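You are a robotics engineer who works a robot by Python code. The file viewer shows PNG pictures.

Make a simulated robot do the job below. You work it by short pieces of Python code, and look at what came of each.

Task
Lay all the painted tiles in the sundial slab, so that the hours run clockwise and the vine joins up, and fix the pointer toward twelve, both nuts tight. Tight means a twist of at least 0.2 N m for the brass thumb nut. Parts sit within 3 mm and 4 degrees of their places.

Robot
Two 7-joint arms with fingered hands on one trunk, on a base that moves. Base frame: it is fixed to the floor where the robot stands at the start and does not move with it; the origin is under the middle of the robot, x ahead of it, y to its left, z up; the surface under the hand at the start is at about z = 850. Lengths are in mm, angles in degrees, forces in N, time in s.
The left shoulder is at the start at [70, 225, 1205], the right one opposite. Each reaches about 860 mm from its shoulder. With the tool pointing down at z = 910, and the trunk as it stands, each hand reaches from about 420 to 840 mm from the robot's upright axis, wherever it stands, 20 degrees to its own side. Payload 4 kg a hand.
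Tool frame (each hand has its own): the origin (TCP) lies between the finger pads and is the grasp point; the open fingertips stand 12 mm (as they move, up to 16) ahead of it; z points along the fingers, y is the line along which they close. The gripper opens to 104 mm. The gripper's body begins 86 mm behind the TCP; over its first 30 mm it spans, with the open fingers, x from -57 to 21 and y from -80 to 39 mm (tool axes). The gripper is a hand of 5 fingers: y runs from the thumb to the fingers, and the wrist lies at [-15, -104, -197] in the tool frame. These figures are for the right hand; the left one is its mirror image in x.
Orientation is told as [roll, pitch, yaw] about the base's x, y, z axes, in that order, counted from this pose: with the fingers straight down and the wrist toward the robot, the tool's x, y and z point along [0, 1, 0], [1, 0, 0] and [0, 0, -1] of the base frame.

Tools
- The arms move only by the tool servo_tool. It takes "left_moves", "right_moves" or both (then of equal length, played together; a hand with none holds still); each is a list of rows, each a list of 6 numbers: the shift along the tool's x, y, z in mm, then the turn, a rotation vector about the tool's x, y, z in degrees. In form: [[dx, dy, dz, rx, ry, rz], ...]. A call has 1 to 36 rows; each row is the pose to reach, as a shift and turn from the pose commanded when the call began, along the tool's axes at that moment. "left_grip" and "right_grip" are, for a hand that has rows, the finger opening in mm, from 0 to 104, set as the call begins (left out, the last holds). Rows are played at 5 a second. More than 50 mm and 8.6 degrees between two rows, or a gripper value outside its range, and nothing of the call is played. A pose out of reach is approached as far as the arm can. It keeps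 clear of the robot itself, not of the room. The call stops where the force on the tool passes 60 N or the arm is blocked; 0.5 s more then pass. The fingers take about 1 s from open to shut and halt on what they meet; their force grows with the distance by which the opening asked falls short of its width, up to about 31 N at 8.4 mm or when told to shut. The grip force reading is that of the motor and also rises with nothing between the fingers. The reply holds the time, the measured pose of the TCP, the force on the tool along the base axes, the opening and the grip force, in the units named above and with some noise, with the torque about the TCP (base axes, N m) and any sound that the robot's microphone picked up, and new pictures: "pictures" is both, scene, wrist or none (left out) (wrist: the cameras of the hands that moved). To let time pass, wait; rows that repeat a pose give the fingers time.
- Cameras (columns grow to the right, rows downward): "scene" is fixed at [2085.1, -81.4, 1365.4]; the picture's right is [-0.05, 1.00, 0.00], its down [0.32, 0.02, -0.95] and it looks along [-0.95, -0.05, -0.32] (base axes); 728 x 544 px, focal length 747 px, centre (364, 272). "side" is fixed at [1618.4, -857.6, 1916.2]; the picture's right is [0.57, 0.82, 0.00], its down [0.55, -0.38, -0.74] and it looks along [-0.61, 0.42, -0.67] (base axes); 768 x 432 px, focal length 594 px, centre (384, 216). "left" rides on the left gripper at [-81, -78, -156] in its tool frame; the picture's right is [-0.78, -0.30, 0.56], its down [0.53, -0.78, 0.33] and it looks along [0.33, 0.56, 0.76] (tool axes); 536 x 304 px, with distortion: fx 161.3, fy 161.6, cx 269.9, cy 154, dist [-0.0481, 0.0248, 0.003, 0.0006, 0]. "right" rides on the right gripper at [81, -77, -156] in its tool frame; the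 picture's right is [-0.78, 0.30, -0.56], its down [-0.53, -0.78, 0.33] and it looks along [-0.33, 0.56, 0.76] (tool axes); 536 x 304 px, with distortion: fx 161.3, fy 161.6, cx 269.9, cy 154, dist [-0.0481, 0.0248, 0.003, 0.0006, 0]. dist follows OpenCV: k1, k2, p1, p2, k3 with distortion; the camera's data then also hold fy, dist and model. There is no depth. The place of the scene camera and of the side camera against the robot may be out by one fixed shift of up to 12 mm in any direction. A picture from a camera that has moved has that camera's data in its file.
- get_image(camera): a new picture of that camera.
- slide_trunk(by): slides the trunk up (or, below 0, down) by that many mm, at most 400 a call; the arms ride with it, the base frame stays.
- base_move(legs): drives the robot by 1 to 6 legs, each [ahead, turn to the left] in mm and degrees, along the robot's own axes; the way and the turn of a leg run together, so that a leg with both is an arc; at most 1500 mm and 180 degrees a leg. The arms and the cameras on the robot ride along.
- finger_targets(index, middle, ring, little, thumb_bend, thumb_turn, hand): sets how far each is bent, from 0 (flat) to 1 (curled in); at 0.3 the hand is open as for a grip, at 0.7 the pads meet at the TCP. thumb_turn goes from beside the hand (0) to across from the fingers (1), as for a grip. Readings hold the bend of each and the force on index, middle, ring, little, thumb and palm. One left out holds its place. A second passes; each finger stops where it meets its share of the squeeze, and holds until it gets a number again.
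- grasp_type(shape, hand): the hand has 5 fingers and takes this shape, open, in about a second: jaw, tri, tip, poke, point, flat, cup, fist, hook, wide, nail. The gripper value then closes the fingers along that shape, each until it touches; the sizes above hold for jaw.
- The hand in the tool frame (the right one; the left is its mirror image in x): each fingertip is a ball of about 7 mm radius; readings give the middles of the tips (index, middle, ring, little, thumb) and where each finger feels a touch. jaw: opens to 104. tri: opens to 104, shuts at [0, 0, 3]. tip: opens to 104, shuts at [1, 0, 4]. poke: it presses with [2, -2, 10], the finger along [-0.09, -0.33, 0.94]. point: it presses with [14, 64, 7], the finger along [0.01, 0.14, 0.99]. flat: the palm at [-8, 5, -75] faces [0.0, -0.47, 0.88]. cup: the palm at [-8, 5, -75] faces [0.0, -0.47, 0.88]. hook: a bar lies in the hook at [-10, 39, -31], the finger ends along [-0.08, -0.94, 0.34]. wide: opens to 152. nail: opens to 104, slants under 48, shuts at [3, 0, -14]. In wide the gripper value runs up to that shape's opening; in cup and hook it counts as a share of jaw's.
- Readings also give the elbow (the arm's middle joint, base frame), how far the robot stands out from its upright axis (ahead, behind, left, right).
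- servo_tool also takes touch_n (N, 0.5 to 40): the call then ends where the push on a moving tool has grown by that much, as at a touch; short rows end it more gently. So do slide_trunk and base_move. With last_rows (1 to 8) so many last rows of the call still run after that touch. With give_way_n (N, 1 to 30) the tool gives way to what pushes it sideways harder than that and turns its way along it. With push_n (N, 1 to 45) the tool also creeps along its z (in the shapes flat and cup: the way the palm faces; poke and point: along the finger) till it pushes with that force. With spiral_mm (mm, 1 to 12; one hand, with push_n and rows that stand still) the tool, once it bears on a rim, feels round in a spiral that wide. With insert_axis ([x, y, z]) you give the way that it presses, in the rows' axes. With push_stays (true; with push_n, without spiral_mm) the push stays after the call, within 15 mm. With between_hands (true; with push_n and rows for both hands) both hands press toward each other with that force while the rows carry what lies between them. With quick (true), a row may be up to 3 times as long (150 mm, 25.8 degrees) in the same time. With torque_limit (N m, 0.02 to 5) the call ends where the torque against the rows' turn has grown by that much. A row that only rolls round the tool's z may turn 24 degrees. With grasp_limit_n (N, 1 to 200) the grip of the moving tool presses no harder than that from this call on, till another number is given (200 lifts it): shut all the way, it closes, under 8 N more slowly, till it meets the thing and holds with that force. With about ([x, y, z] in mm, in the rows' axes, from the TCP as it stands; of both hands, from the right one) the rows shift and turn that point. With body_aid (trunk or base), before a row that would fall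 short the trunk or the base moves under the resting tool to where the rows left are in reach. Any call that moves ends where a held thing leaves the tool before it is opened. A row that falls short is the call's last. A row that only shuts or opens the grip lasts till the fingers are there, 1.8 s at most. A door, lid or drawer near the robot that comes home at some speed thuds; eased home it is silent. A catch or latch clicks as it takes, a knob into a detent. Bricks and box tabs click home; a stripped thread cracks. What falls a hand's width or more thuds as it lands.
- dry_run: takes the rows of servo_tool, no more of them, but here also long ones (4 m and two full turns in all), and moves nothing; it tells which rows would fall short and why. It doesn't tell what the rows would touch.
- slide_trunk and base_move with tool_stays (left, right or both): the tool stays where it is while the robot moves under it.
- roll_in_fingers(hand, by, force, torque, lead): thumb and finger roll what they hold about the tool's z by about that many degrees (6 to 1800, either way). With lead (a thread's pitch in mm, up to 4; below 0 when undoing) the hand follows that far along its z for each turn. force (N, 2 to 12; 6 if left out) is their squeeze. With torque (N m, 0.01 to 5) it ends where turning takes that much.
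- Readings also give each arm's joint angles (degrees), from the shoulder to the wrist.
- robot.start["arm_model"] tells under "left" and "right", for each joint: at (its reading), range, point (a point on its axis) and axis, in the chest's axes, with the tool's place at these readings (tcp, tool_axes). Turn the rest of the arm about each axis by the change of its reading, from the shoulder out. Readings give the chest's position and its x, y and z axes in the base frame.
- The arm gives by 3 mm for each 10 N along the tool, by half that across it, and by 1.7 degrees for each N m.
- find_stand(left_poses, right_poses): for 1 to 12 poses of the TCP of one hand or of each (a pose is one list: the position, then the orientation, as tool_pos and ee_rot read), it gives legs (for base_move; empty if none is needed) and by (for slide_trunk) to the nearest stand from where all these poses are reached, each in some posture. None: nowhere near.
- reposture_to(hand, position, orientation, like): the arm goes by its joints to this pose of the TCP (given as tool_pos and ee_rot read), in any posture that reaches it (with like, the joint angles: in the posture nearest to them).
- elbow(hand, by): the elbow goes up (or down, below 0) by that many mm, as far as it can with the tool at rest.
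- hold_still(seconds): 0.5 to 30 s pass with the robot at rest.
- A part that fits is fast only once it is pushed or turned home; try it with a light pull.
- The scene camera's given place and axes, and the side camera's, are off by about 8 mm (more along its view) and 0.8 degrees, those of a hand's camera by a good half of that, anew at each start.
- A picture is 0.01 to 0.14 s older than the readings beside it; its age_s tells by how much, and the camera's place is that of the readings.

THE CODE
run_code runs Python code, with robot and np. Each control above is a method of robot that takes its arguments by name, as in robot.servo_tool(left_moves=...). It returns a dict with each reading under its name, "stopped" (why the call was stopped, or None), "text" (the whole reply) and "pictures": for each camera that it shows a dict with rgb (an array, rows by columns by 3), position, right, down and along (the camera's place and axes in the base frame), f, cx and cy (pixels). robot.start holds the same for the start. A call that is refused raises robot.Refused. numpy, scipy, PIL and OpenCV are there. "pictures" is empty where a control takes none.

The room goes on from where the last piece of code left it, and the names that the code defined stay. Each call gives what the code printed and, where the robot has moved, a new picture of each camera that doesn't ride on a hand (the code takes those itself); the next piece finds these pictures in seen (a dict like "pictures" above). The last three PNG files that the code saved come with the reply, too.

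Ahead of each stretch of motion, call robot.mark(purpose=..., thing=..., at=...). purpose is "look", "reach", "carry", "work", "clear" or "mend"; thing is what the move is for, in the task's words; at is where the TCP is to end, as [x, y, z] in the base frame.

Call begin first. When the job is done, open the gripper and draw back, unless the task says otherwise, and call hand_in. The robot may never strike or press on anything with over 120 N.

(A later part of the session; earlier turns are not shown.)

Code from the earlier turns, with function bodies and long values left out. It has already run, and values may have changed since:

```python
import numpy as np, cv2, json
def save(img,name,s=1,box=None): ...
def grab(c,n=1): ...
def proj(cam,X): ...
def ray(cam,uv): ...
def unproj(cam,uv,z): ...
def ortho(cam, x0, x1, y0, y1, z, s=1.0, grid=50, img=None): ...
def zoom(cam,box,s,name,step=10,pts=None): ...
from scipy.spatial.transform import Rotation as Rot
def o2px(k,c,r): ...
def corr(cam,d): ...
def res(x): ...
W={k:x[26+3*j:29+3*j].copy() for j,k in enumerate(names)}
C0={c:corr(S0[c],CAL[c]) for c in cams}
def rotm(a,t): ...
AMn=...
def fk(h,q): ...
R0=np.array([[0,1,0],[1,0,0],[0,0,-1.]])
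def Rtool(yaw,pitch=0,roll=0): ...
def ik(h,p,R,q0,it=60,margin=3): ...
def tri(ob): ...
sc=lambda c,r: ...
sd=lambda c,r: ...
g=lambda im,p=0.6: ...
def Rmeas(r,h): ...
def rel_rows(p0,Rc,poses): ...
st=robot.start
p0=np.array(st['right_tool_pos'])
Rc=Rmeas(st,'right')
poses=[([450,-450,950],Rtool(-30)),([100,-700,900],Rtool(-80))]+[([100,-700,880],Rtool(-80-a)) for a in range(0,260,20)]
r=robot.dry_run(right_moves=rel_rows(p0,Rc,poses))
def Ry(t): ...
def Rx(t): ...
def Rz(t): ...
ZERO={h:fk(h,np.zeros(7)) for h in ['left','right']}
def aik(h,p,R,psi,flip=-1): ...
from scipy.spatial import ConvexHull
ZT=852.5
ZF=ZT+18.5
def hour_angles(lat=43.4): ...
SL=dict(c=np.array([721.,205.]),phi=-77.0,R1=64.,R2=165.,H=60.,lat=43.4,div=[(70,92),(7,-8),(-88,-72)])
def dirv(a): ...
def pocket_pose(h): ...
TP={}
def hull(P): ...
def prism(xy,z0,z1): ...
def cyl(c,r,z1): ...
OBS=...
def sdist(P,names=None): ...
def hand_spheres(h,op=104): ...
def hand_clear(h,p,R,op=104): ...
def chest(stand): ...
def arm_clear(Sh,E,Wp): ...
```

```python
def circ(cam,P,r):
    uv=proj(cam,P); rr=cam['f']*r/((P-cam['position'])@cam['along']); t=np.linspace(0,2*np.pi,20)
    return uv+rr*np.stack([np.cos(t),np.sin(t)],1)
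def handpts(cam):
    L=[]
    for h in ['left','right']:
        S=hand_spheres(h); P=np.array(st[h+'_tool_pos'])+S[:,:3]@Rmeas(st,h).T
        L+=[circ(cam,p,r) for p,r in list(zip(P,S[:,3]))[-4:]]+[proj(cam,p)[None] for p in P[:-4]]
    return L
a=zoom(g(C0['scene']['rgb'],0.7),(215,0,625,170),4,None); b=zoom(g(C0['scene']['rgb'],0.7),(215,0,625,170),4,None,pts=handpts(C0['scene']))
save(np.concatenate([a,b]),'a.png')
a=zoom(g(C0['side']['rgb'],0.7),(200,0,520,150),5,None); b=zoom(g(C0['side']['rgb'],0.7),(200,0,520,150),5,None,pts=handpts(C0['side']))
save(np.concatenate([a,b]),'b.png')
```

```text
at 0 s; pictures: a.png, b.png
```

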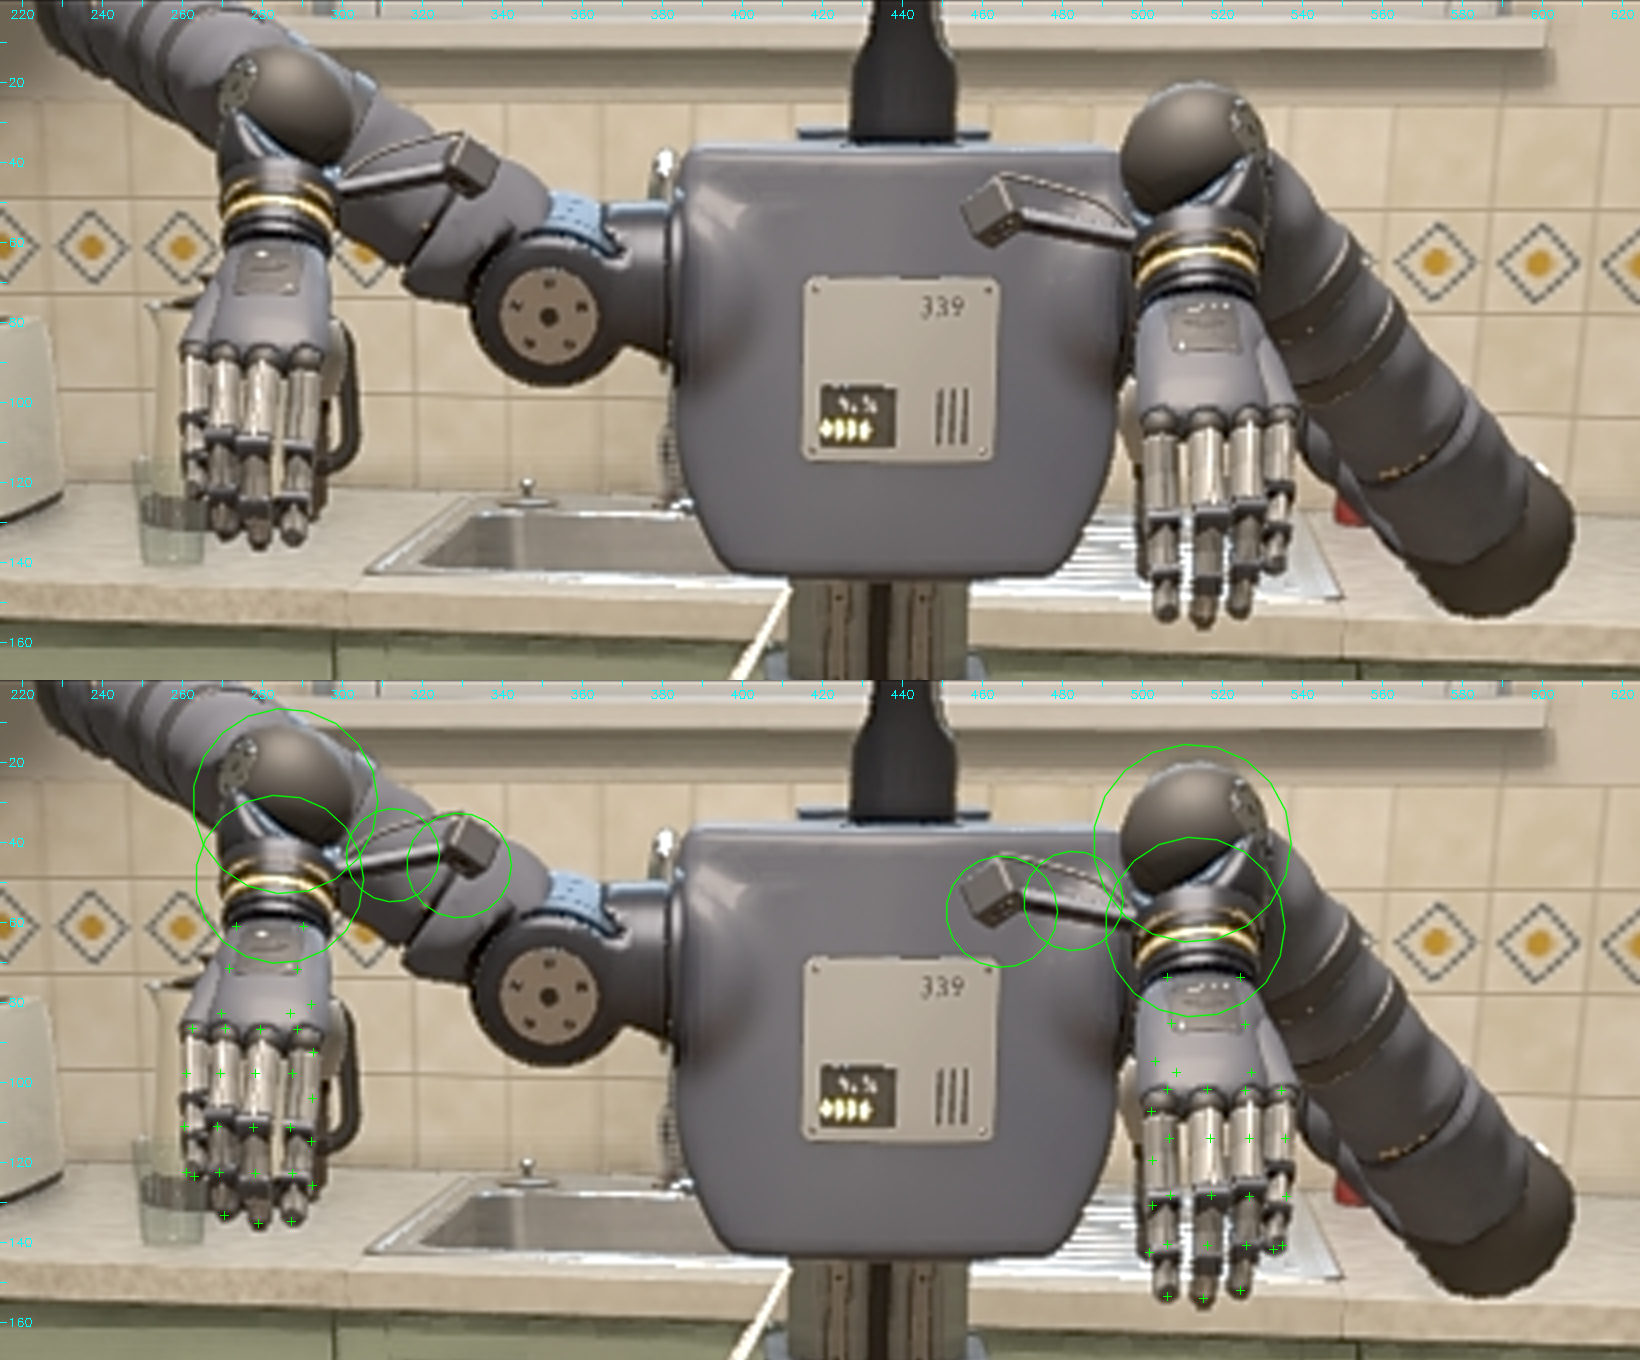

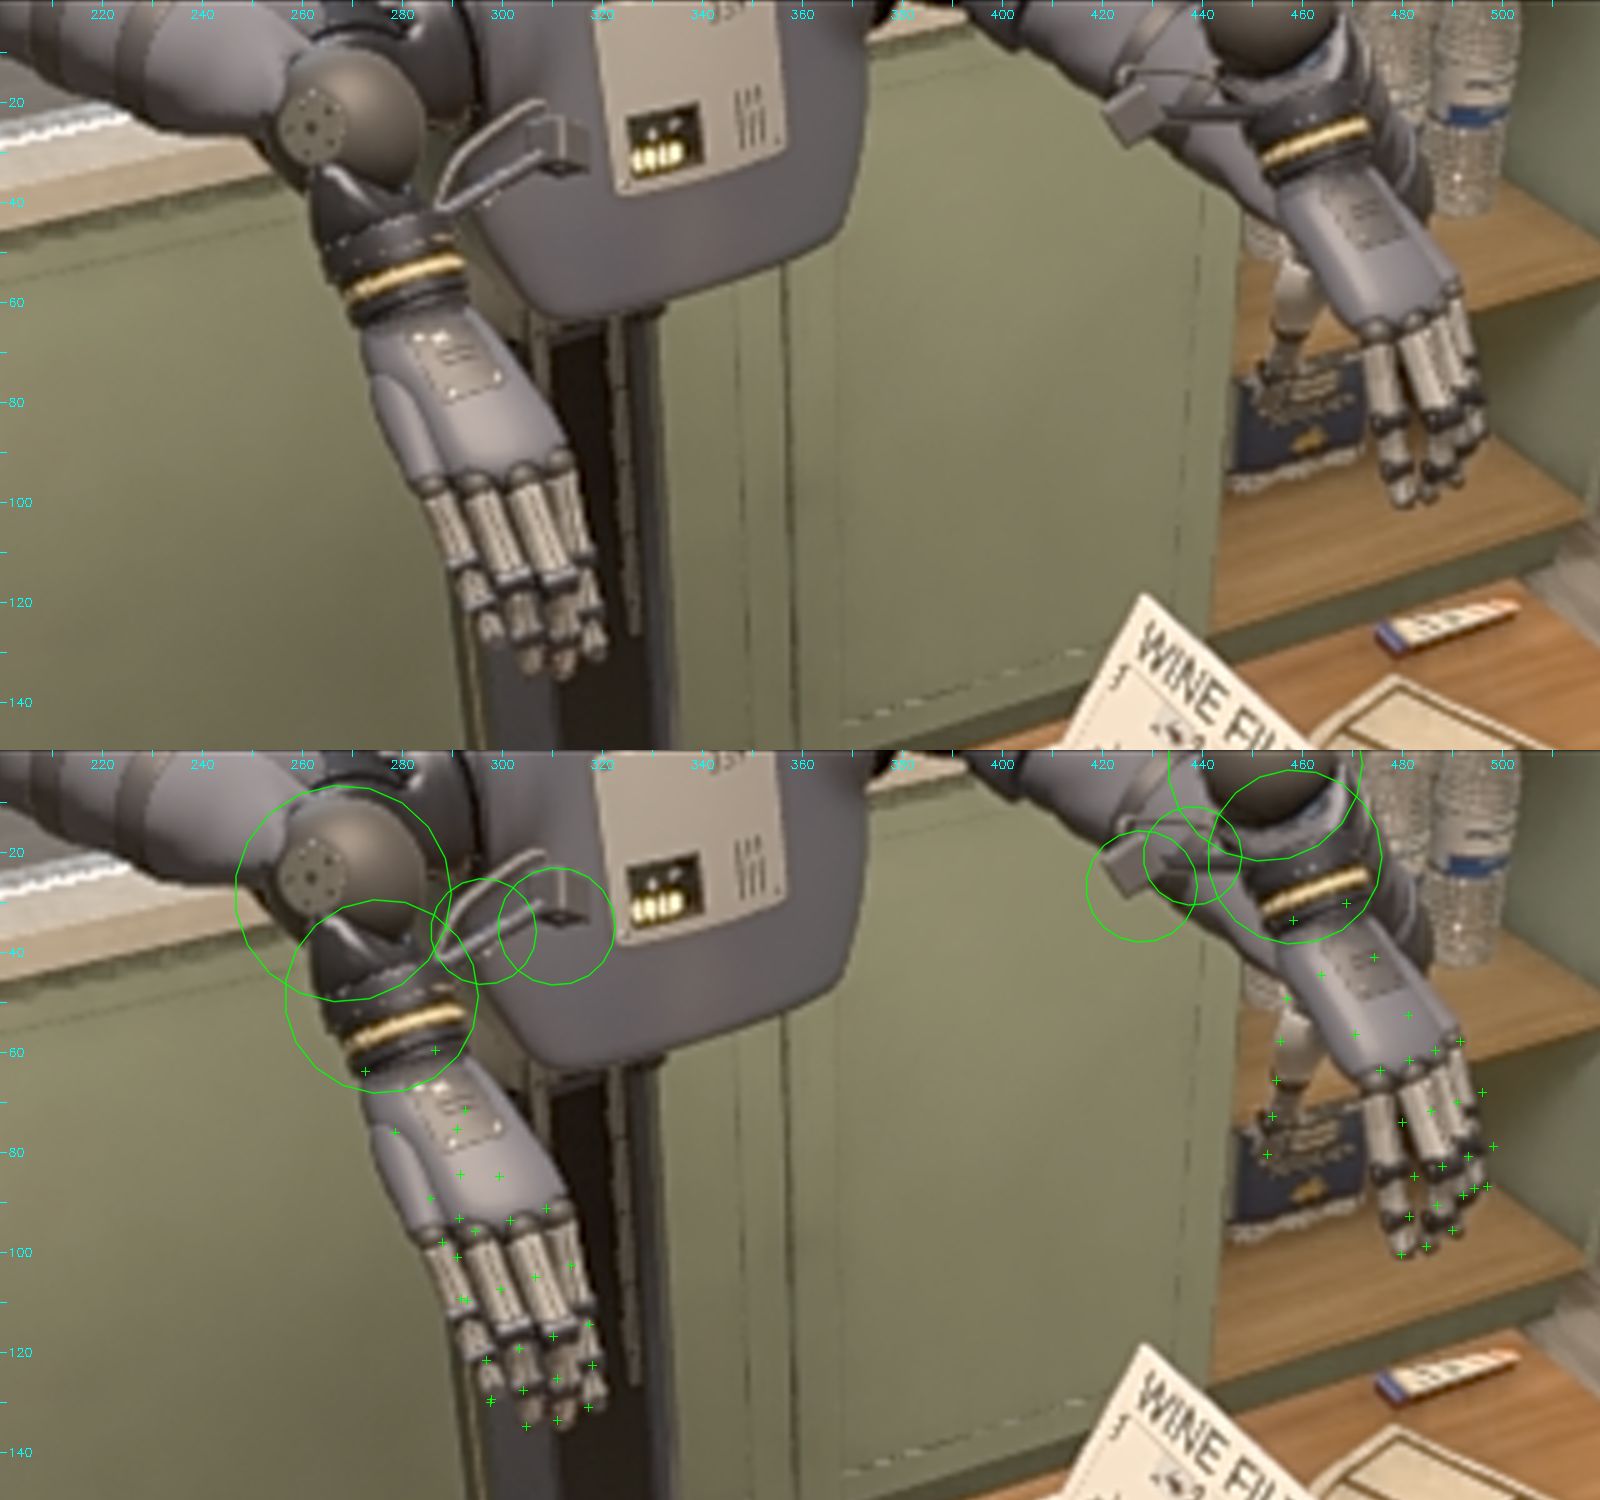

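```python
def hand_spheres(h,op=104):
    y=op/2+7
    S=[[6,y,3,7.5],[-11,y,4,7.5],[-28,60,0,7.5],[-43,57,-19,7.5],[0,-y,2,7.5]]
    for x in [11,-11,-30,-48]: S+=[[x,63,-22,9],[x,62,-42,11],[x,48,-62,11],[x,32,-82,12]]
    S+=[[0,-58,-22,9],[3,-57,-45,11],[5,-54,-70,14],[5,-52,-95,18]]
    for x in [0,-36]: S+=[[x,5,-95,20],[x,-25,-112,23],[x,-50,-128,23]]
    S+=[[-15,-75,-158,36],[-15,-104,-197,42],[84,-82,-164,21],[45,-85,-168,17]]
    S=np.array(S,float)
    if h=='left': S[:,0]*=-1
    return S
def evalpose(h,stand,p,yaw,op=104):
    c,Rb=chest(stand); R=Rtool(yaw); pl=Rb.T@(p-c); Rl=Rb.T@R; Sh=c+Rb@ZERO[h][2][1]
    out=''
    d=None
    for psi in range(0,151,15):
        ch='.'
        for fl in (-1,1):
            o=aik(h,pl,Rl,psi,fl)
            if o is None: break
            q,m,E,Wp=o; d=np.linalg.norm(Wp-ZERO[h][2][1])
            if m.min()>4:
                ch={'.':'-' if fl<0 else '+','-':'o'}[ch]
        if o is not None and arm_clear(Sh,c+Rb@E,c+Rb@Wp)[0]<15: ch='X'
        out+=ch
    return (None if d is None else int(d)),out
def edge_dir(a,b): return np.degrees(np.arctan2(*(W[b]-W[a])[1::-1]))
# vine tiles: direction from the inner edge to the blue edge
VT={'cherry':((W['ch1']+W['ch2']+W['ch3']+W['ch4'])[:2]/4,edge_dir('ch2','ch1')+90),'lemon':((W['le1']+W['le2']+W['le3']+W['le4'])[:2]/4,edge_dir('le3','le4')+90),
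    'olive':((W['ol1']+W['ol2']+W['ol3']+W['ol4'])[:2]/4,edge_dir('ol2','ol1')-90),'grape':((W['gr1']+W['gr2']+W['gr3']+W['gr4'])[:2]/4,edge_dir('gr2','gr1')+90)}
print(VT)
eu=dirv(SL['phi']+90); ev=dirv(SL['phi'])
VP={k:(SL['c']+eu*u-ev*30,SL['phi']+180) for k,u in dict(lemon=123,grape=40,olive=-40,cherry=-122).items()}
def report(h,stand,keys):
    print('stand',stand,h)
    for k in keys:
        (c,a),(c2,a2)=(TP[k],pocket_pose(k)) if k in TP else (VT[k],VP[k]); op=104 if k in TP else 66
        for rev in (0,180):
            p=np.array([*c,ZT+12]); p2=np.array([*c2,ZF+12]); hc=hand_clear(h,p,Rtool(a+rev),op)
            print(' ',k,rev,'pick',int((a+rev+180)%360-180),evalpose(h,stand,p,a+rev),int(hc[0]),hc[1],'| place',int((a2+rev+180)%360-180),evalpose(h,stand,p2,a2+rev),int(hand_clear(h,p2,Rtool(a2+rev),op)[0]))
report('left',(150,0,-15,1255),[11,10,9,16,'cherry',13])
report('right',(190,-180,55,1270),[13,8,6,12,14,7,'lemon','cherry'])
```

```text
{'cherry': (array([ 504.18801006, -257.55133368]), np.float64(147.312500902926)), 'lemon': (array([ 796.07903905, -525.29259204]), np.float64(176.59577075626652)), 'olive': (array([1045.3884206 ,  -10.31820318]), np.float64(-85.62607327526936)), 'grape': (array([1157.80460607, -227.3054672 ]), np.float64(92.4055016511752))}
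stand (150, 0, -15, 1255) left
  11 0 pick -98 (385, '+++ooooooo.') 260 cardfoot | place -71 (494, '....ooooooo') 66
  11 180 pick 81 (270, '.....oo....') 191 cardfoot | place 108 (568, '...oooo....') 29
  10 0 pick 82 (384, '...oooo....') 99 card | place -60 (494, '....ooooooo') 81
  10 180 pick -97 (309, '....o--oooo') 92 gauge | place 119 (597, '...oooo....') 46
  9 0 pick -95 (349, '....ooo---o') 64 gauge | place -48 (494, '....----ooo') 103
  9 180 pick 84 (477, '....ooo....') 98 gauge | place 131 (626, '...oooo....') 73
  16 0 pick -114 (438, '...+ooooooo') 25 gauge | place -136 (482, '....oooooo.') 68
  16 180 pick 65 (495, '....+++....') 39 gauge | place 43 (354, '....oooo...') 51
  cherry 0 pick 147 (639, '...........') 19 cap | place 103 (384, '....++.....') 121
  cherry 180 pick -32 (458, '....oooo---') 13 cap | place -77 (373, '.+ooooooooo') 160
  13 0 pick 2 (553, '....oooo---') -10 card | place -93 (491, '....ooooooo') 56
  13 180 pick -177 (None, '...........') 2 cap | place 86 (500, 'XXXXXXXXXXX') 16
stand (190, -180, 55, 1270) right
  13 0 pick 2 (242, '......XXXXX') 14 cardfoot | place -93 (567, '...++XXXXXX') 55
  13 180 pick -177 (388, '+oooooooXXX') 19 cardfoot | place 86 (434, 'XXXXXXXXXXX') 17
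  8 0 pick 91 (401, '+o+oo..XXXX') 6 ptr | place -34 (567, '...ooXXXXXX') 104
  8 180 pick -88 (314, 'ooo++.oXXXX') 16 rack | place 145 (631, '.XXXXXXXXXX') 83
  6 0 pick 139 (524, '+++oooooXXX') 31 cardfoot | place 2 (575, '...ooXXXXXX') 187
  6 180 pick -40 (348, '++oooo-XXXX') 63 card | place -177 (None, '...........') 168
  12 0 pick -73 (477, '.oooooooXXX') 14 tray | place -82 (566, '...++XXXXXX') 51
  12 180 pick 106 (583, '.++.ooooooX') 5 cardfoot | place 97 (467, 'XXXXXXXXXXX') 26
  14 0 pick 91 (634, 'XXXXXXXXXXX') 2 tray | place -105 (569, '...+oXXXXXX') 57
  14 180 pick -88 (512, 'ooooooooXXX') 26 press | place 74 (405, 'XXXXXXXXXXX') 18
  7 0 pick 111 (None, '...........') -5 sp1 | place -17 (570, '...ooXXXXXX') 148
  7 180 pick -68 (600, '...ooooo---') -6 sp1 | place 162 (None, '...........') 129
  lemon 0 pick 176 (592, '+++..++...X') 41 ptr | place 103 (None, '...........') 180
  lemon 180 pick -3 (446, 'o+o-o..XXXX') 23 press | place -77 (None, '...........') 226
  cherry 0 pick 147 (283, 'oooo.XXXXXX') 8 racktab | place 103 (462, '....oXXXXXX') 131
  cherry 180 pick -32 (211, '....XX...XX') 13 cap | place -77 (605, '...++++....') 148
at 0 s; pictures: none, as the robot has not moved
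```

```python
a=zoom(g(C0['scene']['rgb'],0.5),(0,400,728,544),2.2,'a.png')
zoom(g(C0['scene']['rgb'],0.5),(560,420,728,544),8,'b.png')
zoom(g(C0['side']['rgb'],0.5),(540,280,730,432),7,'c.png')
```

```text
at 0 s; pictures: a.png, b.png, c.png
```

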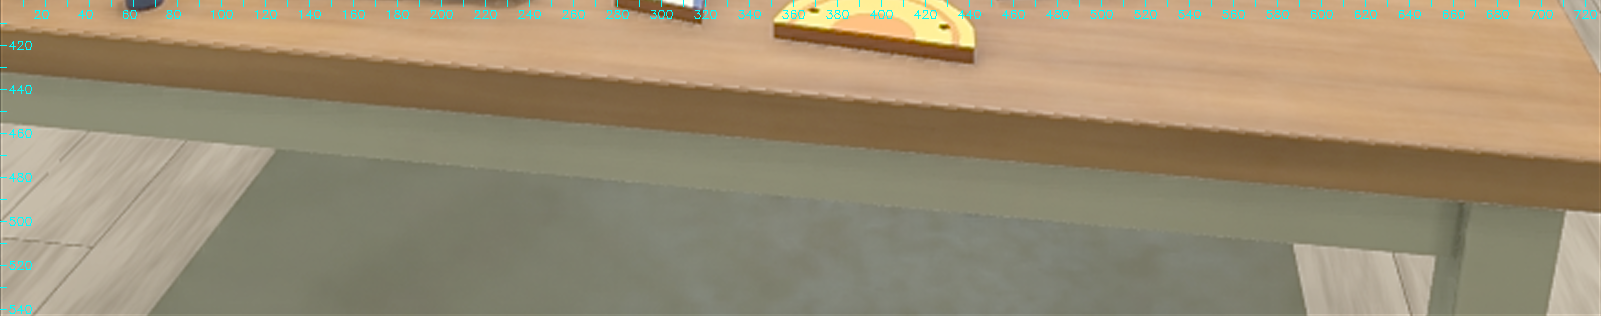

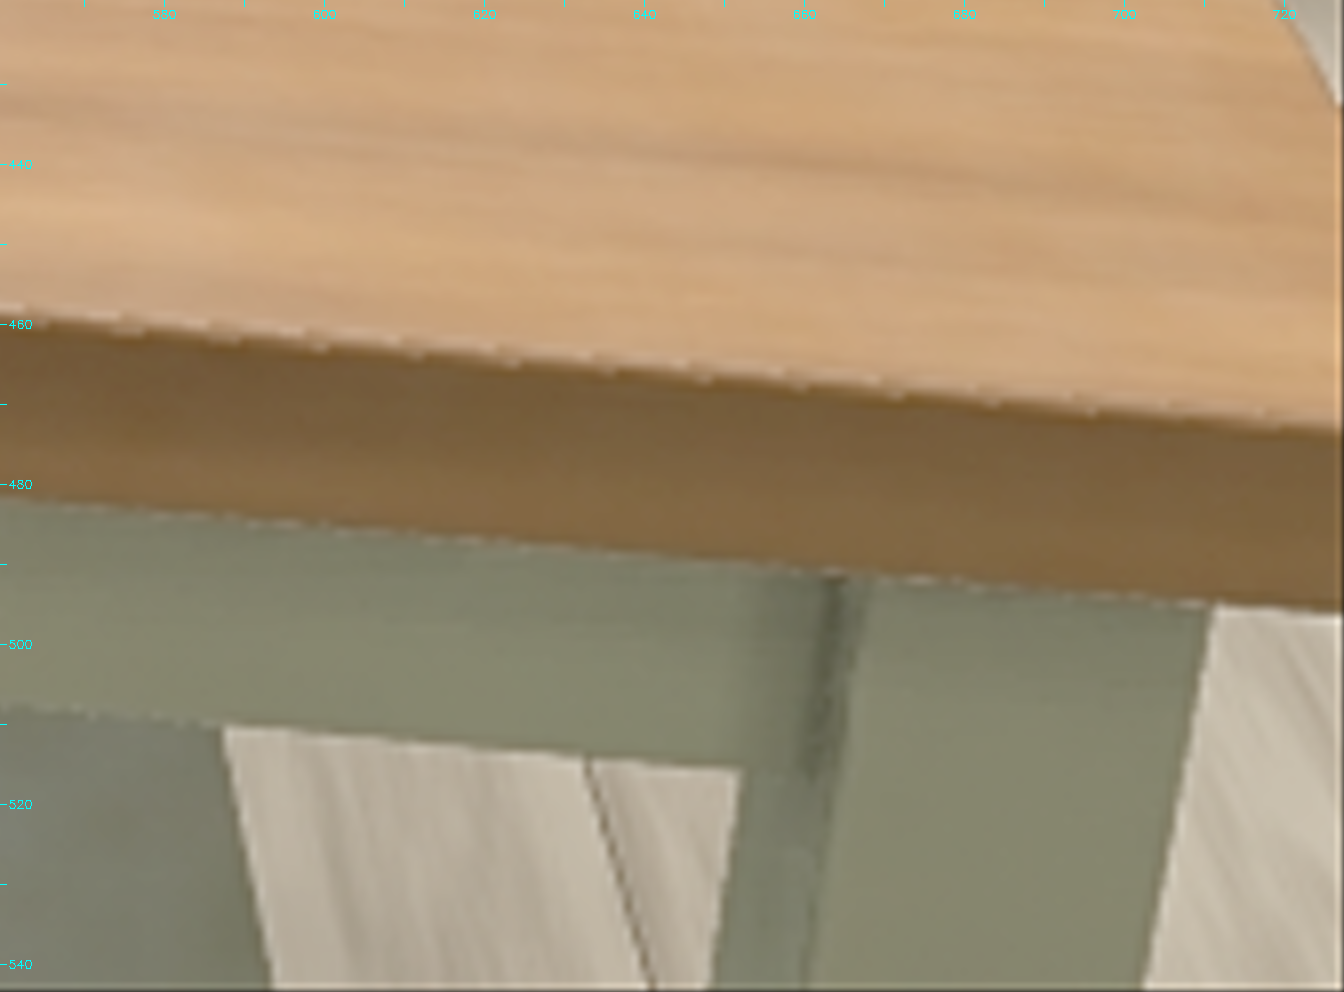

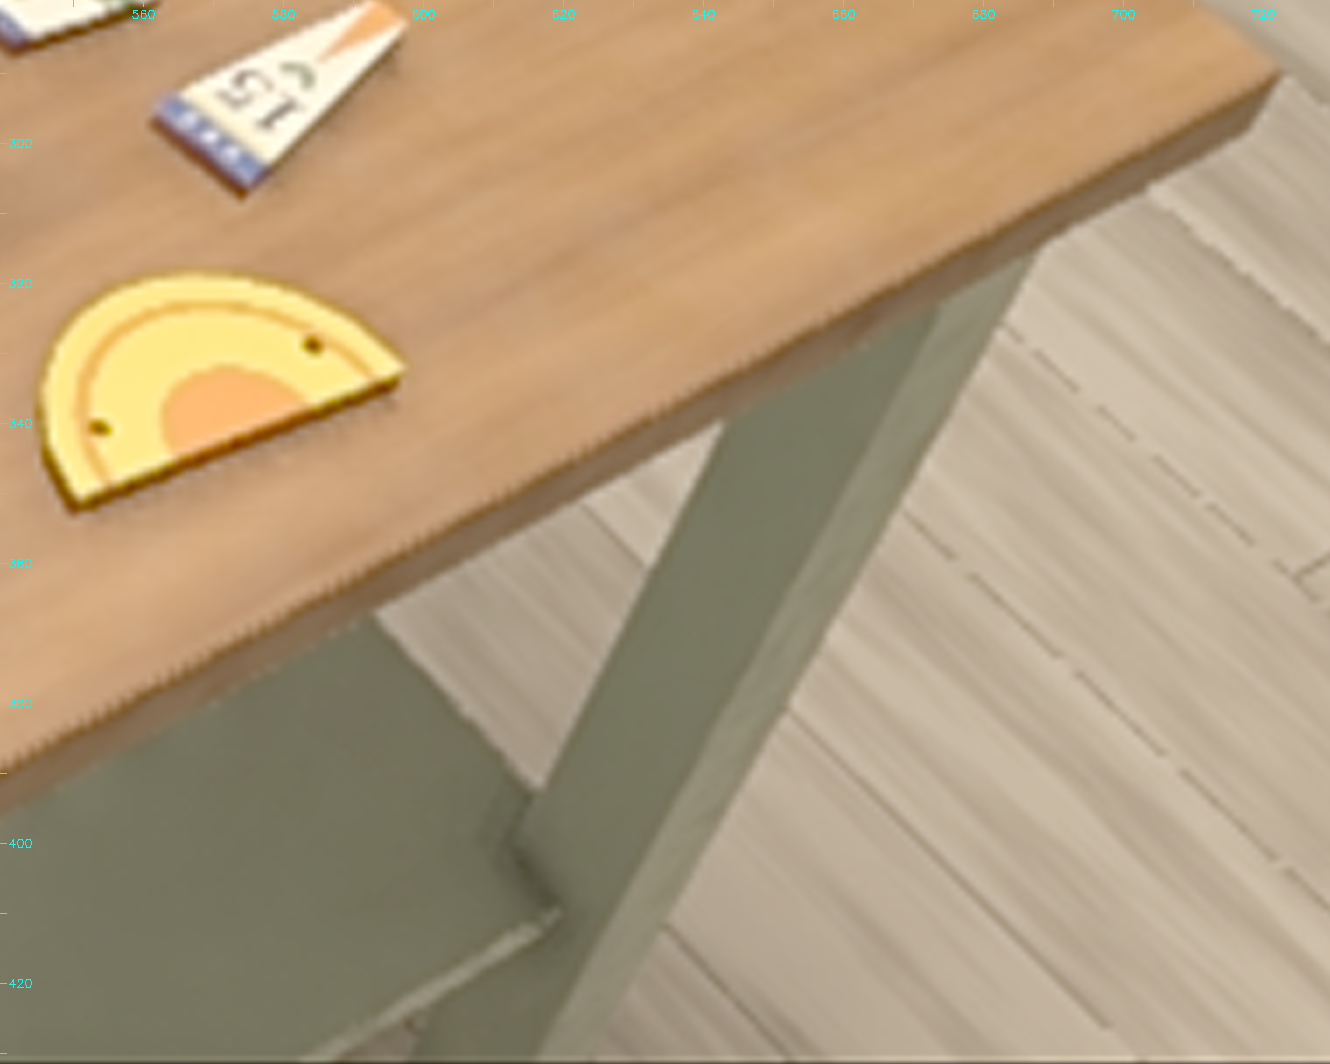

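```python
def plane(cam,a,b):
    n=np.cross(ray(cam,np.array(a,float)),ray(cam,np.array(b,float))); n/=np.linalg.norm(n); return n,n@cam['position']
scb=lambda c,r:(560+c/8-.44,420+r/8-.44); sdb=lambda c,r:(540+c/7-.43,280+r/7-.43)
TFL=unproj(C0['side'],np.array(sdb(1283,72)),ZT); TNL=W['tabNL']; ex=(TFL-TNL)/np.linalg.norm(TFL-TNL); ey=np.array([-ex[1],ex[0],0]); print(TFL,np.degrees(np.arctan2(ex[1],ex[0])))
def line(pa,pb,n3,d3):
    X=np.linalg.solve(np.array([pa[0],pb[0],n3]),[pa[1],pb[1],d3]); return np.round(X,1),round((X-TFL)@ex,1),round((X-TFL)@ey,1)
print('leg outer',line(plane(C0['scene'],scb(1215,604),scb(1143,988)),plane(C0['side'],sdb(1037,255),sdb(590,1060)),np.array([0,0,1.]),650))
print('leg inner',line(plane(C0['scene'],scb(742,770),scb(708,988)),plane(C0['side'],sdb(724,423),sdb(538,795)),np.array([0,0,1.]),650))
sh=line(plane(C0['scene'],scb(222,726),scb(275,988)),plane(C0['side'],sdb(373,612),sdb(538,795)),np.array([1,0,0.]),900); print('shelf left',sh)
X=unproj(C0['side'],np.array(sdb(300,1060)),sh[0][2]); print('shelf far',X,(X-TFL)@ex)
report('right',(190,-130,55,1380),[13,8,6,12,14,7,'lemon','cherry',16,9,10,11])
```

```text
[1320.34782221  317.29911517  852.5       ] -5.54850292096743
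leg outer (array([1287.6,  294.5,  650. ]), np.float64(-30.4), np.float64(-25.8))
leg inner (array([1233.2,  249.5,  650. ]), np.float64(-80.2), np.float64(-75.9))
shelf left (array([900. , 307.2, 316.2]), np.float64(-417.3), np.float64(-50.7))
shelf far [1251.54165098   89.0315737   316.2       ] -46.35260617072087
stand (190, -130, 55, 1380) right
  13 0 pick 2 (349, 'oo....----.') 14 cardfoot | place -93 (577, '...++++XXXX') 55
  13 180 pick -177 (458, '...ooooo...') 19 cardfoot | place 86 (470, 'XXXXXXXXXXX') 17
  8 0 pick 91 (492, '......ooXXX') 6 ptr | place -34 (578, '...ooooXXXX') 104
  8 180 pick -88 (399, '..+++oo--X-') 16 rack | place 145 (None, '...........') 83
  6 0 pick 139 (592, '.+oooooooo.') 31 cardfoot | place 2 (585, '...ooooXXXX') 187
  6 180 pick -40 (431, '.....---XX-') 63 card | place -177 (None, '...........') 168
  12 0 pick -73 (534, '..oooooo---') 14 tray | place -82 (576, '...++++XXXX') 51
  12 180 pick 106 (None, '...........') 5 cardfoot | place 97 (500, 'XXXXXXXXXXX') 26
  14 0 pick 91 (None, '...........') 2 tray | place -105 (579, '...++o+XXXX') 57
  14 180 pick -88 (581, '.ooooooo---') 26 press | place 74 (443, 'XXXXXXXXXXX') 18
  7 0 pick 111 (None, '...........') -5 sp1 | place -17 (581, '...ooooXXXX') 148
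  7 180 pick -68 (None, '...........') -6 sp1 | place 162 (None, '...........') 129
  lemon 0 pick 176 (None, '...........') 41 ptr | place 103 (None, '...........') 180
  lemon 180 pick -3 (536, '......-ooXX') 23 press | place -77 (None, '...........') 226
  cherry 0 pick 147 (381, '......ooX..') 8 racktab | place 103 (483, '....oXXXXXo') 131
  cherry 180 pick -32 (318, '...........') 13 cap | place -77 (606, '...++++++..') 148
  16 0 pick -114 (397, '..XXXXXoo..') -2 card | place -136 (586, '...ooooXXXX') 93
  16 180 pick 65 (332, '.oooo--ooo.') 20 gauge | place 43 (419, '....XXXXX--') 63
  9 0 pick -95 (380, '.....XXXo..') 97 card | place -48 (577, '...ooooXXXX') 76
  9 180 pick 84 (322, '.ooo---ooo.') 67 gauge | place 131 (605, '...XXXXXXXX') 57
  10 0 pick 82 (342, '....o------') 95 gauge | place -60 (576, '...ooooXXXX') 60
  10 180 pick -97 (456, '....ooXXX..') 117 card | place 119 (566, '..XXXXXXXXX') 44
  11 0 pick -98 (None, '...........') 262 cardfoot | place -71 (575, '...ooooXXXX') 53
  11 180 pick 81 (529, '....oooXX--') 189 cardfoot | place 108 (532, '.XXXXXXXXXX') 40
at 0 s; pictures: none, as the robot has not moved
```

```python
from scipy.interpolate import PchipInterpolator, CubicSpline
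STATE=dict(robot.start)
def upd(r):
    for k,v in r.items():
        if k not in ('pictures','text','stopped'): STATE[k]=v
    return r
def cur(h): return np.array(STATE[h+'_tool_pos'],float),Rmeas(STATE,h)
def cur_stand():
    c=STATE['chest position']; ax=STATE['chest axes'][0]; return (c[0],c[1],np.degrees(np.arctan2(ax[1],ax[0])),c[2])
def yaw_of(R): return np.degrees(np.arctan2(R[1,1],R[0,1]))
def wrap(a): return (a+180)%360-180
def dry(h,stand,poses,full=False):
    c,Rb=chest(stand); c0,Rb0=chest(cur_stand()); p0,Rc=cur(h)
    ps=[(c0+Rb0@Rb.T@(np.array(p,float)-c),Rb0@Rb.T@(Rtool(y) if np.isscalar(y) else y)) for p,y in poses]
    try: r=robot.dry_run(**{h+'_moves':rel_rows(p0,Rc,ps)})
    except robot.Refused as e: return 'REFUSED '+str(e)
    return r['text'] if full else '\n'.join(l for l in r['text'].split('\n') if 'fingertips' not in l)
def P3(c,z): return np.array([c[0],c[1],z],float)
for stand in [(165,-20,-15,1255),(165,-30,-25,1255),(165,-30,-22,1285)]:
    print(stand)
    seq=[]
    c2,a2=pocket_pose(11); seq+=[(P3((700,170),950),-110),(P3(c2,ZF+12),a2),(P3(c2,930),a2)]
    c,a=TP[10]; c2,a2=pocket_pose(10); seq+=[(P3((600,60),950),5),(P3(c,920),a),(P3(c,ZT+12),a),(P3(c,920),a),(P3((600,60),950),5),(P3(c2,920),a2),(P3(c2,ZF+12),a2),(P3(c2,930),a2)]
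    c,a=TP[9]; c2,a2=pocket_pose(9); seq+=[(P3((560,30),950),-80),(P3(c,920),a),(P3(c,ZT+12),a),(P3(c,920),a),(P3((560,30),950),-80),(P3(c2,920),a2),(P3(c2,ZF+12),a2),(P3(c2,930),a2)]
    print(dry('left',stand,seq))
    seq=[(P3((700,170),950),-70)]
    c,a=TP[16]; c2,a2=pocket_pose(16); seq+=[(P3((560,30),950),-80),(P3(c,920),a),(P3(c,ZT+12),a),(P3(c,920),a),(P3((560,30),950),-120),(P3(c2,920),a2),(P3(c2,ZF+12),a2),(P3(c2,930),a2)]
    c,a=VT['cherry']; a-=180; c2,a2=VP['cherry']; a2-=180; seq+=[(P3((520,-50),950),-80),(P3(c,920),a),(P3(c,ZT+12),a),(P3(c,920),a),(P3((520,-50),950),-60),(P3(c2,920),a2),(P3(c2,ZF+12),a2),(P3(c2,930),a2)]
    print(dry('left',stand,seq))
c,a=TP[11]
print(dry('left',cur_stand(),[(P3((545,215),1000),-50),(P3(c,920),a),(P3(c,ZT+12),a)]))
report('left',(165,-30,-22,1270),[11,10,9,16,'cherry'])
```

```text
(165, -20, -15, 1255)
left hand would fall short: row 5, 6, 7, 8 (row 5: joint 6, 7 at its end (1 is at the shoulder); short by 64.0 mm and 35.0 degrees; another posture of the arm reaches the last pose; with body_aid the robot looks for a place from which the rows are in reach)
every row is in reach
(165, -30, -25, 1255)
left hand would fall short: row 4, 5, 6, 7, 8, 9 (row 4: joint 4 at its end (1 is at the shoulder); short by 32.0 mm and 15.0 degrees; another posture of the arm reaches the last pose; with body_aid the robot looks for a place from which the rows are in reach)
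left hand would fall short: row 14, 15, 16, 17 (row 14: joint 4 at its end (1 is at the shoulder); short by 51.0 mm and 6.0 degrees; another posture of the arm reaches the last pose; with body_aid the robot looks for a place from which the rows are in reach)
(165, -30, -22, 1285)
left hand would fall short: row 5, 6, 7, 8 (row 5: the arm would meet the robot's body; short by 59.0 mm and 33.0 degrees; another posture of the arm reaches the last pose; with body_aid the robot looks for a place from which the rows are in reach)
every row is in reach
every row is in reach
stand (165, -30, -22, 1270) left
  11 0 pick -98 (399, '++ooooooo..') 260 cardfoot | place -71 (467, '....ooooooo') 66
  11 180 pick 81 (265, '..++.o-----') 191 cardfoot | place 108 (523, '...++++....') 29
  10 0 pick 82 (343, '....ooo....') 99 card | place -60 (468, '....ooooooo') 81
  10 180 pick -97 (283, '....o-ooooo') 92 gauge | place 119 (554, '...++++....') 46
  9 0 pick -95 (311, '....-ooo-oo') 64 gauge | place -48 (468, '....---oooo') 103
  9 180 pick 84 (432, '...oooo....') 98 gauge | place 131 (584, '...++++....') 73
  16 0 pick -114 (394, '....ooooooo') 25 gauge | place -136 (454, '....oooooo.') 68
  16 180 pick 65 (448, '...++++....') 39 gauge | place 43 (317, '....oooo...') 51
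  cherry 0 pick 147 (588, '....ooooo..') 19 cap | place 103 (350, '....++.....') 121
  cherry 180 pick -32 (414, '...ooooo---') 13 cap | place -77 (368, '++ooo.ooooo') 160
at 0 s; pictures: scene, side
```

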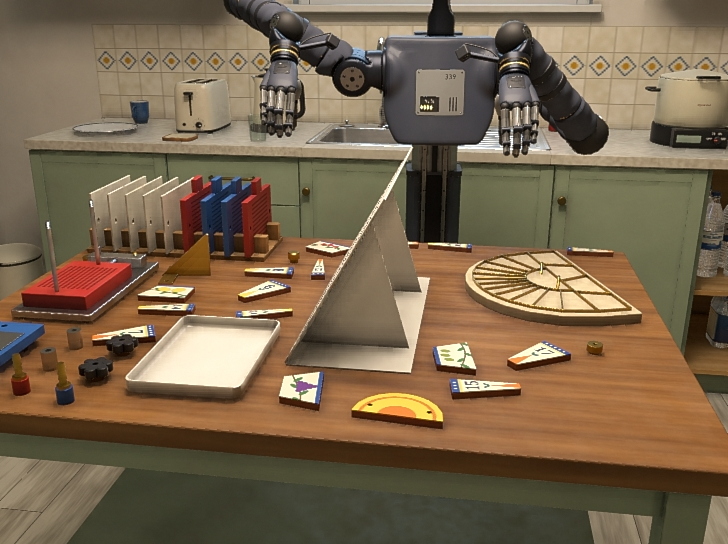

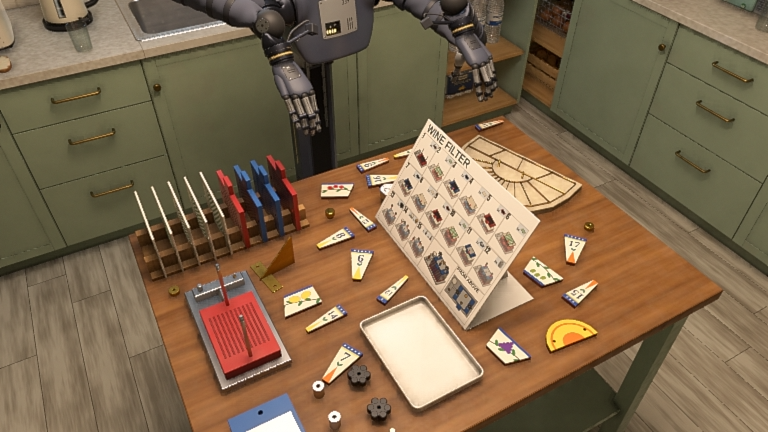

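```python
def spline(wps,v=42,w=8.2,ramp=2.0):
    # wps: list of (pos,yaw[,pitch]); returns samples after the first
    Q=np.array([list(p[0])+[p[1],p[2] if len(p)>2 else 0] for p in wps],float)
    L=np.maximum(np.linalg.norm(np.diff(Q[:,:3],axis=0),axis=1)/v,np.linalg.norm(np.diff(Q[:,3:],axis=0),axis=1)/w)+1e-3
    T=np.concatenate([[0],np.cumsum(L)]); f=PchipInterpolator(T,Q)
    D=f(np.linspace(0,T[-1],600))
    ds=np.maximum(np.linalg.norm(np.diff(D[:,:3],axis=0),axis=1)/v,np.linalg.norm(np.diff(D[:,3:],axis=0),axis=1)/w)+1e-9
    s=np.concatenate([[0],np.cumsum(ds)]); n=max(1,int(np.ceil(s[-1])))
    while True:
        k=np.arange(n)+0.5; wt=np.minimum(1,np.minimum(k+0.3,n-k+0.3)/ramp)
        if s[-1]/wt.sum()*wt.max()<=1.0: break
        n+=1
    ss=np.cumsum(wt)/wt.sum()*s[-1]
    return np.stack([np.interp(ss,s,D[:,i]) for i in range(5)],1)
def Rt(yaw,tilt=0): return Rz(np.radians(yaw))@Ry(np.radians(tilt))@R0   # tilt>0: finger side goes down
YAW={'left':0.,'right':0.}
def cur_yaw(h):
    YAW[h]=YAW[h]+wrap(yaw_of(cur(h)[1])-YAW[h]); return YAW[h]
def cur_tilt(h): return np.degrees(np.arcsin(-cur(h)[1][2,1]))
def brief(r,h):
    print('t',r['t'],'stop:',r['stopped'],'|',h,r[h+'_tool_pos'],r[h+'_ee_rot'],'F',r[h+'_ft_force'],'M',r[h+'_moment'],'gap',r[h+'_finger_gap'],'gf',r[h+'_grip_force'],'ff',r[h+'_finger forces'])
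    print('   q',r[h+'_joint angles'],'elbow',r[h+'_elbow'],'base',r['robot x, y, heading'],'chest',r['chest position'])
    ex=[l for l in r['text'].split('\n') if not any(l.startswith(k) for k in robot.start.keys()) or 'sound' in l]
    if ex: print('   ',ex)
def plan(h,wps,v=42,w=8.2,op=104,ramp=2.0,skip=()):
    p0,Rc=cur(h); S=spline([(p0,cur_yaw(h),cur_tilt(h))]+wps,v,w,ramp)
    poses=[(s[:3],Rt(s[3],s[4])) for s in S]
    cl=[hand_clear(h,p,R,op) for p,R in poses]; i=int(np.argmin([c[0] for c in cl]))
    return S,poses,(round(cl[i][0],1),cl[i][1],i)
def go(h,wps,v=42,w=8.2,op=104,grip=None,minclear=4,check=True,ramp=2.0,quiet=False,**kw):
    S,poses,cl=plan(h,wps,v,w,op,ramp)
    if cl[0]<minclear: raise Exception(f'clearance {cl}')
    for i in range(0,len(poses),36):
        p0,Rc=cur(h); rows=rel_rows(p0,Rc,poses[i:i+36])
        if check:
            d=robot.dry_run(**{h+'_moves':rows})
            if 'every row is in reach' not in d['text']: raise Exception(d['text'])
        a={h+'_moves':rows}
        if grip is not None: a[h+'_grip']=grip
        r=upd(robot.servo_tool(**a,**kw)); YAW[h]=S[min(i+35,len(S)-1),3]
        if r['stopped']: break
    if not quiet: print('rows',len(S),'clear',cl); brief(r,h)
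    return r
LOG=[]
def shot(h,n=6,tag=''):
    c=grab(h,n); c['hand']=h; c['tag']=tag; c['tcp']=cur(h); c['tips']=np.array(STATE[h+'_fingertips']); c['stand']=cur_stand(); c['t']=STATE['t']; LOG.append(c); return c
c,a=TP[11]; tgt=P3(c,ZT+55)
robot.mark(purpose='reach',thing='hour tile 11',at=[round(v) for v in P3(c,ZT+12)])
r=upd(robot.grasp_type(shape='tri',hand='left')); print(r['left_fingertips'],r['left_bend'])
r=go('left',[(P3((520,270),990),-75),(tgt,a,0.5)])
print(r['text'])
im=shot('left',8,'hover11'); save(im['rgb'],'a.png',3)
```

```text
[[-8.5, 57.3, 3.8], [9.3, 58.5, 3.8], [25.7, -8.1, -49.9], [37.5, -8.2, -56.2], [-0.1, -58.9, 2.2]] [0.31, 0.3, 0.92, 0.92, 0.3, 0.97]
rows 14 clear (np.float64(149.9), 'card', 0)
t 4.2 stop: None | left [493.7, 320.4, 906.9] [0.3, 0.2, -98.9] F [-0.5, 0.1, 1.3] M [0.01, 0.0, -0.02] gap 102.1 gf 0.1 ff [0.0, 0.0, 0.0, 0.0, 0.1, 0.0]
   q [38.7, 48.9, -26.4, 83.4, 93.2, -99.0, -79.3] elbow [224.8, 468.8, 1043.9] base [-1.8, -3.2, -0.0] chest [-0.8, -1.9, 1205.7]
    ["left joints allow a turn about the tool's z of: [110.0, -150.0]"]
t: 4.2
left_tool_pos: [493.7, 320.4, 906.9]
left_ee_rot: [0.3, 0.2, -98.9]
left_ft_force: [-0.5, 0.1, 1.3]
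left_moment: [0.01, 0.0, -0.02]
left_finger_gap: 102.1
left_grip_force: 0.1
left_shape: tri
left_bend: [0.31, 0.3, 0.95, 0.96, 0.3, 0.97]
left_finger forces: [0.0, 0.0, 0.0, 0.0, 0.1, 0.0]
left_fingertips: [[-8.5, 57.3, 3.8], [9.3, 58.5, 3.8], [24.8, -7.2, -55.0], [36.1, -8.4, -61.8], [-0.3, -59.8, 1.9]]
left_joint angles: [38.7, 48.9, -26.4, 83.4, 93.2, -99.0, -79.3]
left_elbow: [224.8, 468.8, 1043.9]
right_tool_pos: [504.8, -333.5, 1123.4]
right_ee_rot: [0.0, 0.1, 0.0]
right_ft_force: [-0.1, -0.5, 0.7]
right_moment: [0.01, -0.01, 0.05]
right_finger_gap: 103.8
right_grip_force: 0.1
right_shape: jaw
right_bend: [0.3, 0.3, 0.3, 0.3, 0.3, 0.97]
right_finger forces: [0.1, 0.0, 0.0, 0.1, 0.0, 0.0]
right_fingertips: [[5.7, 58.2, 2.9], [-11.3, 59.2, 3.6], [-27.8, 59.6, 0.0], [-42.7, 56.5, -19.8], [-0.1, -58.7, 2.6]]
right_joint angles: [-13.8, 123.7, 17.3, 116.7, 94.0, -47.2, 45.2]
right_elbow: [132.6, -498.4, 1379.8]
left joints allow a turn about the tool's z of: [110.0, -150.0]
trunk travel left (down, up): [-700.0, 240.0]
robot x, y, heading: [-1.8, -3.2, -0.0]
stands out: [580.0, 270.0, 543.0, 577.0]
chest position: [-0.8, -1.9, 1205.7]
chest axes: [[1.0, 0.0, -0.0002], [0.0, 1.0, 0.0001], [0.0002, -0.0001, 1.0]]
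at 4 s; pictures: scene, side, a.png
```

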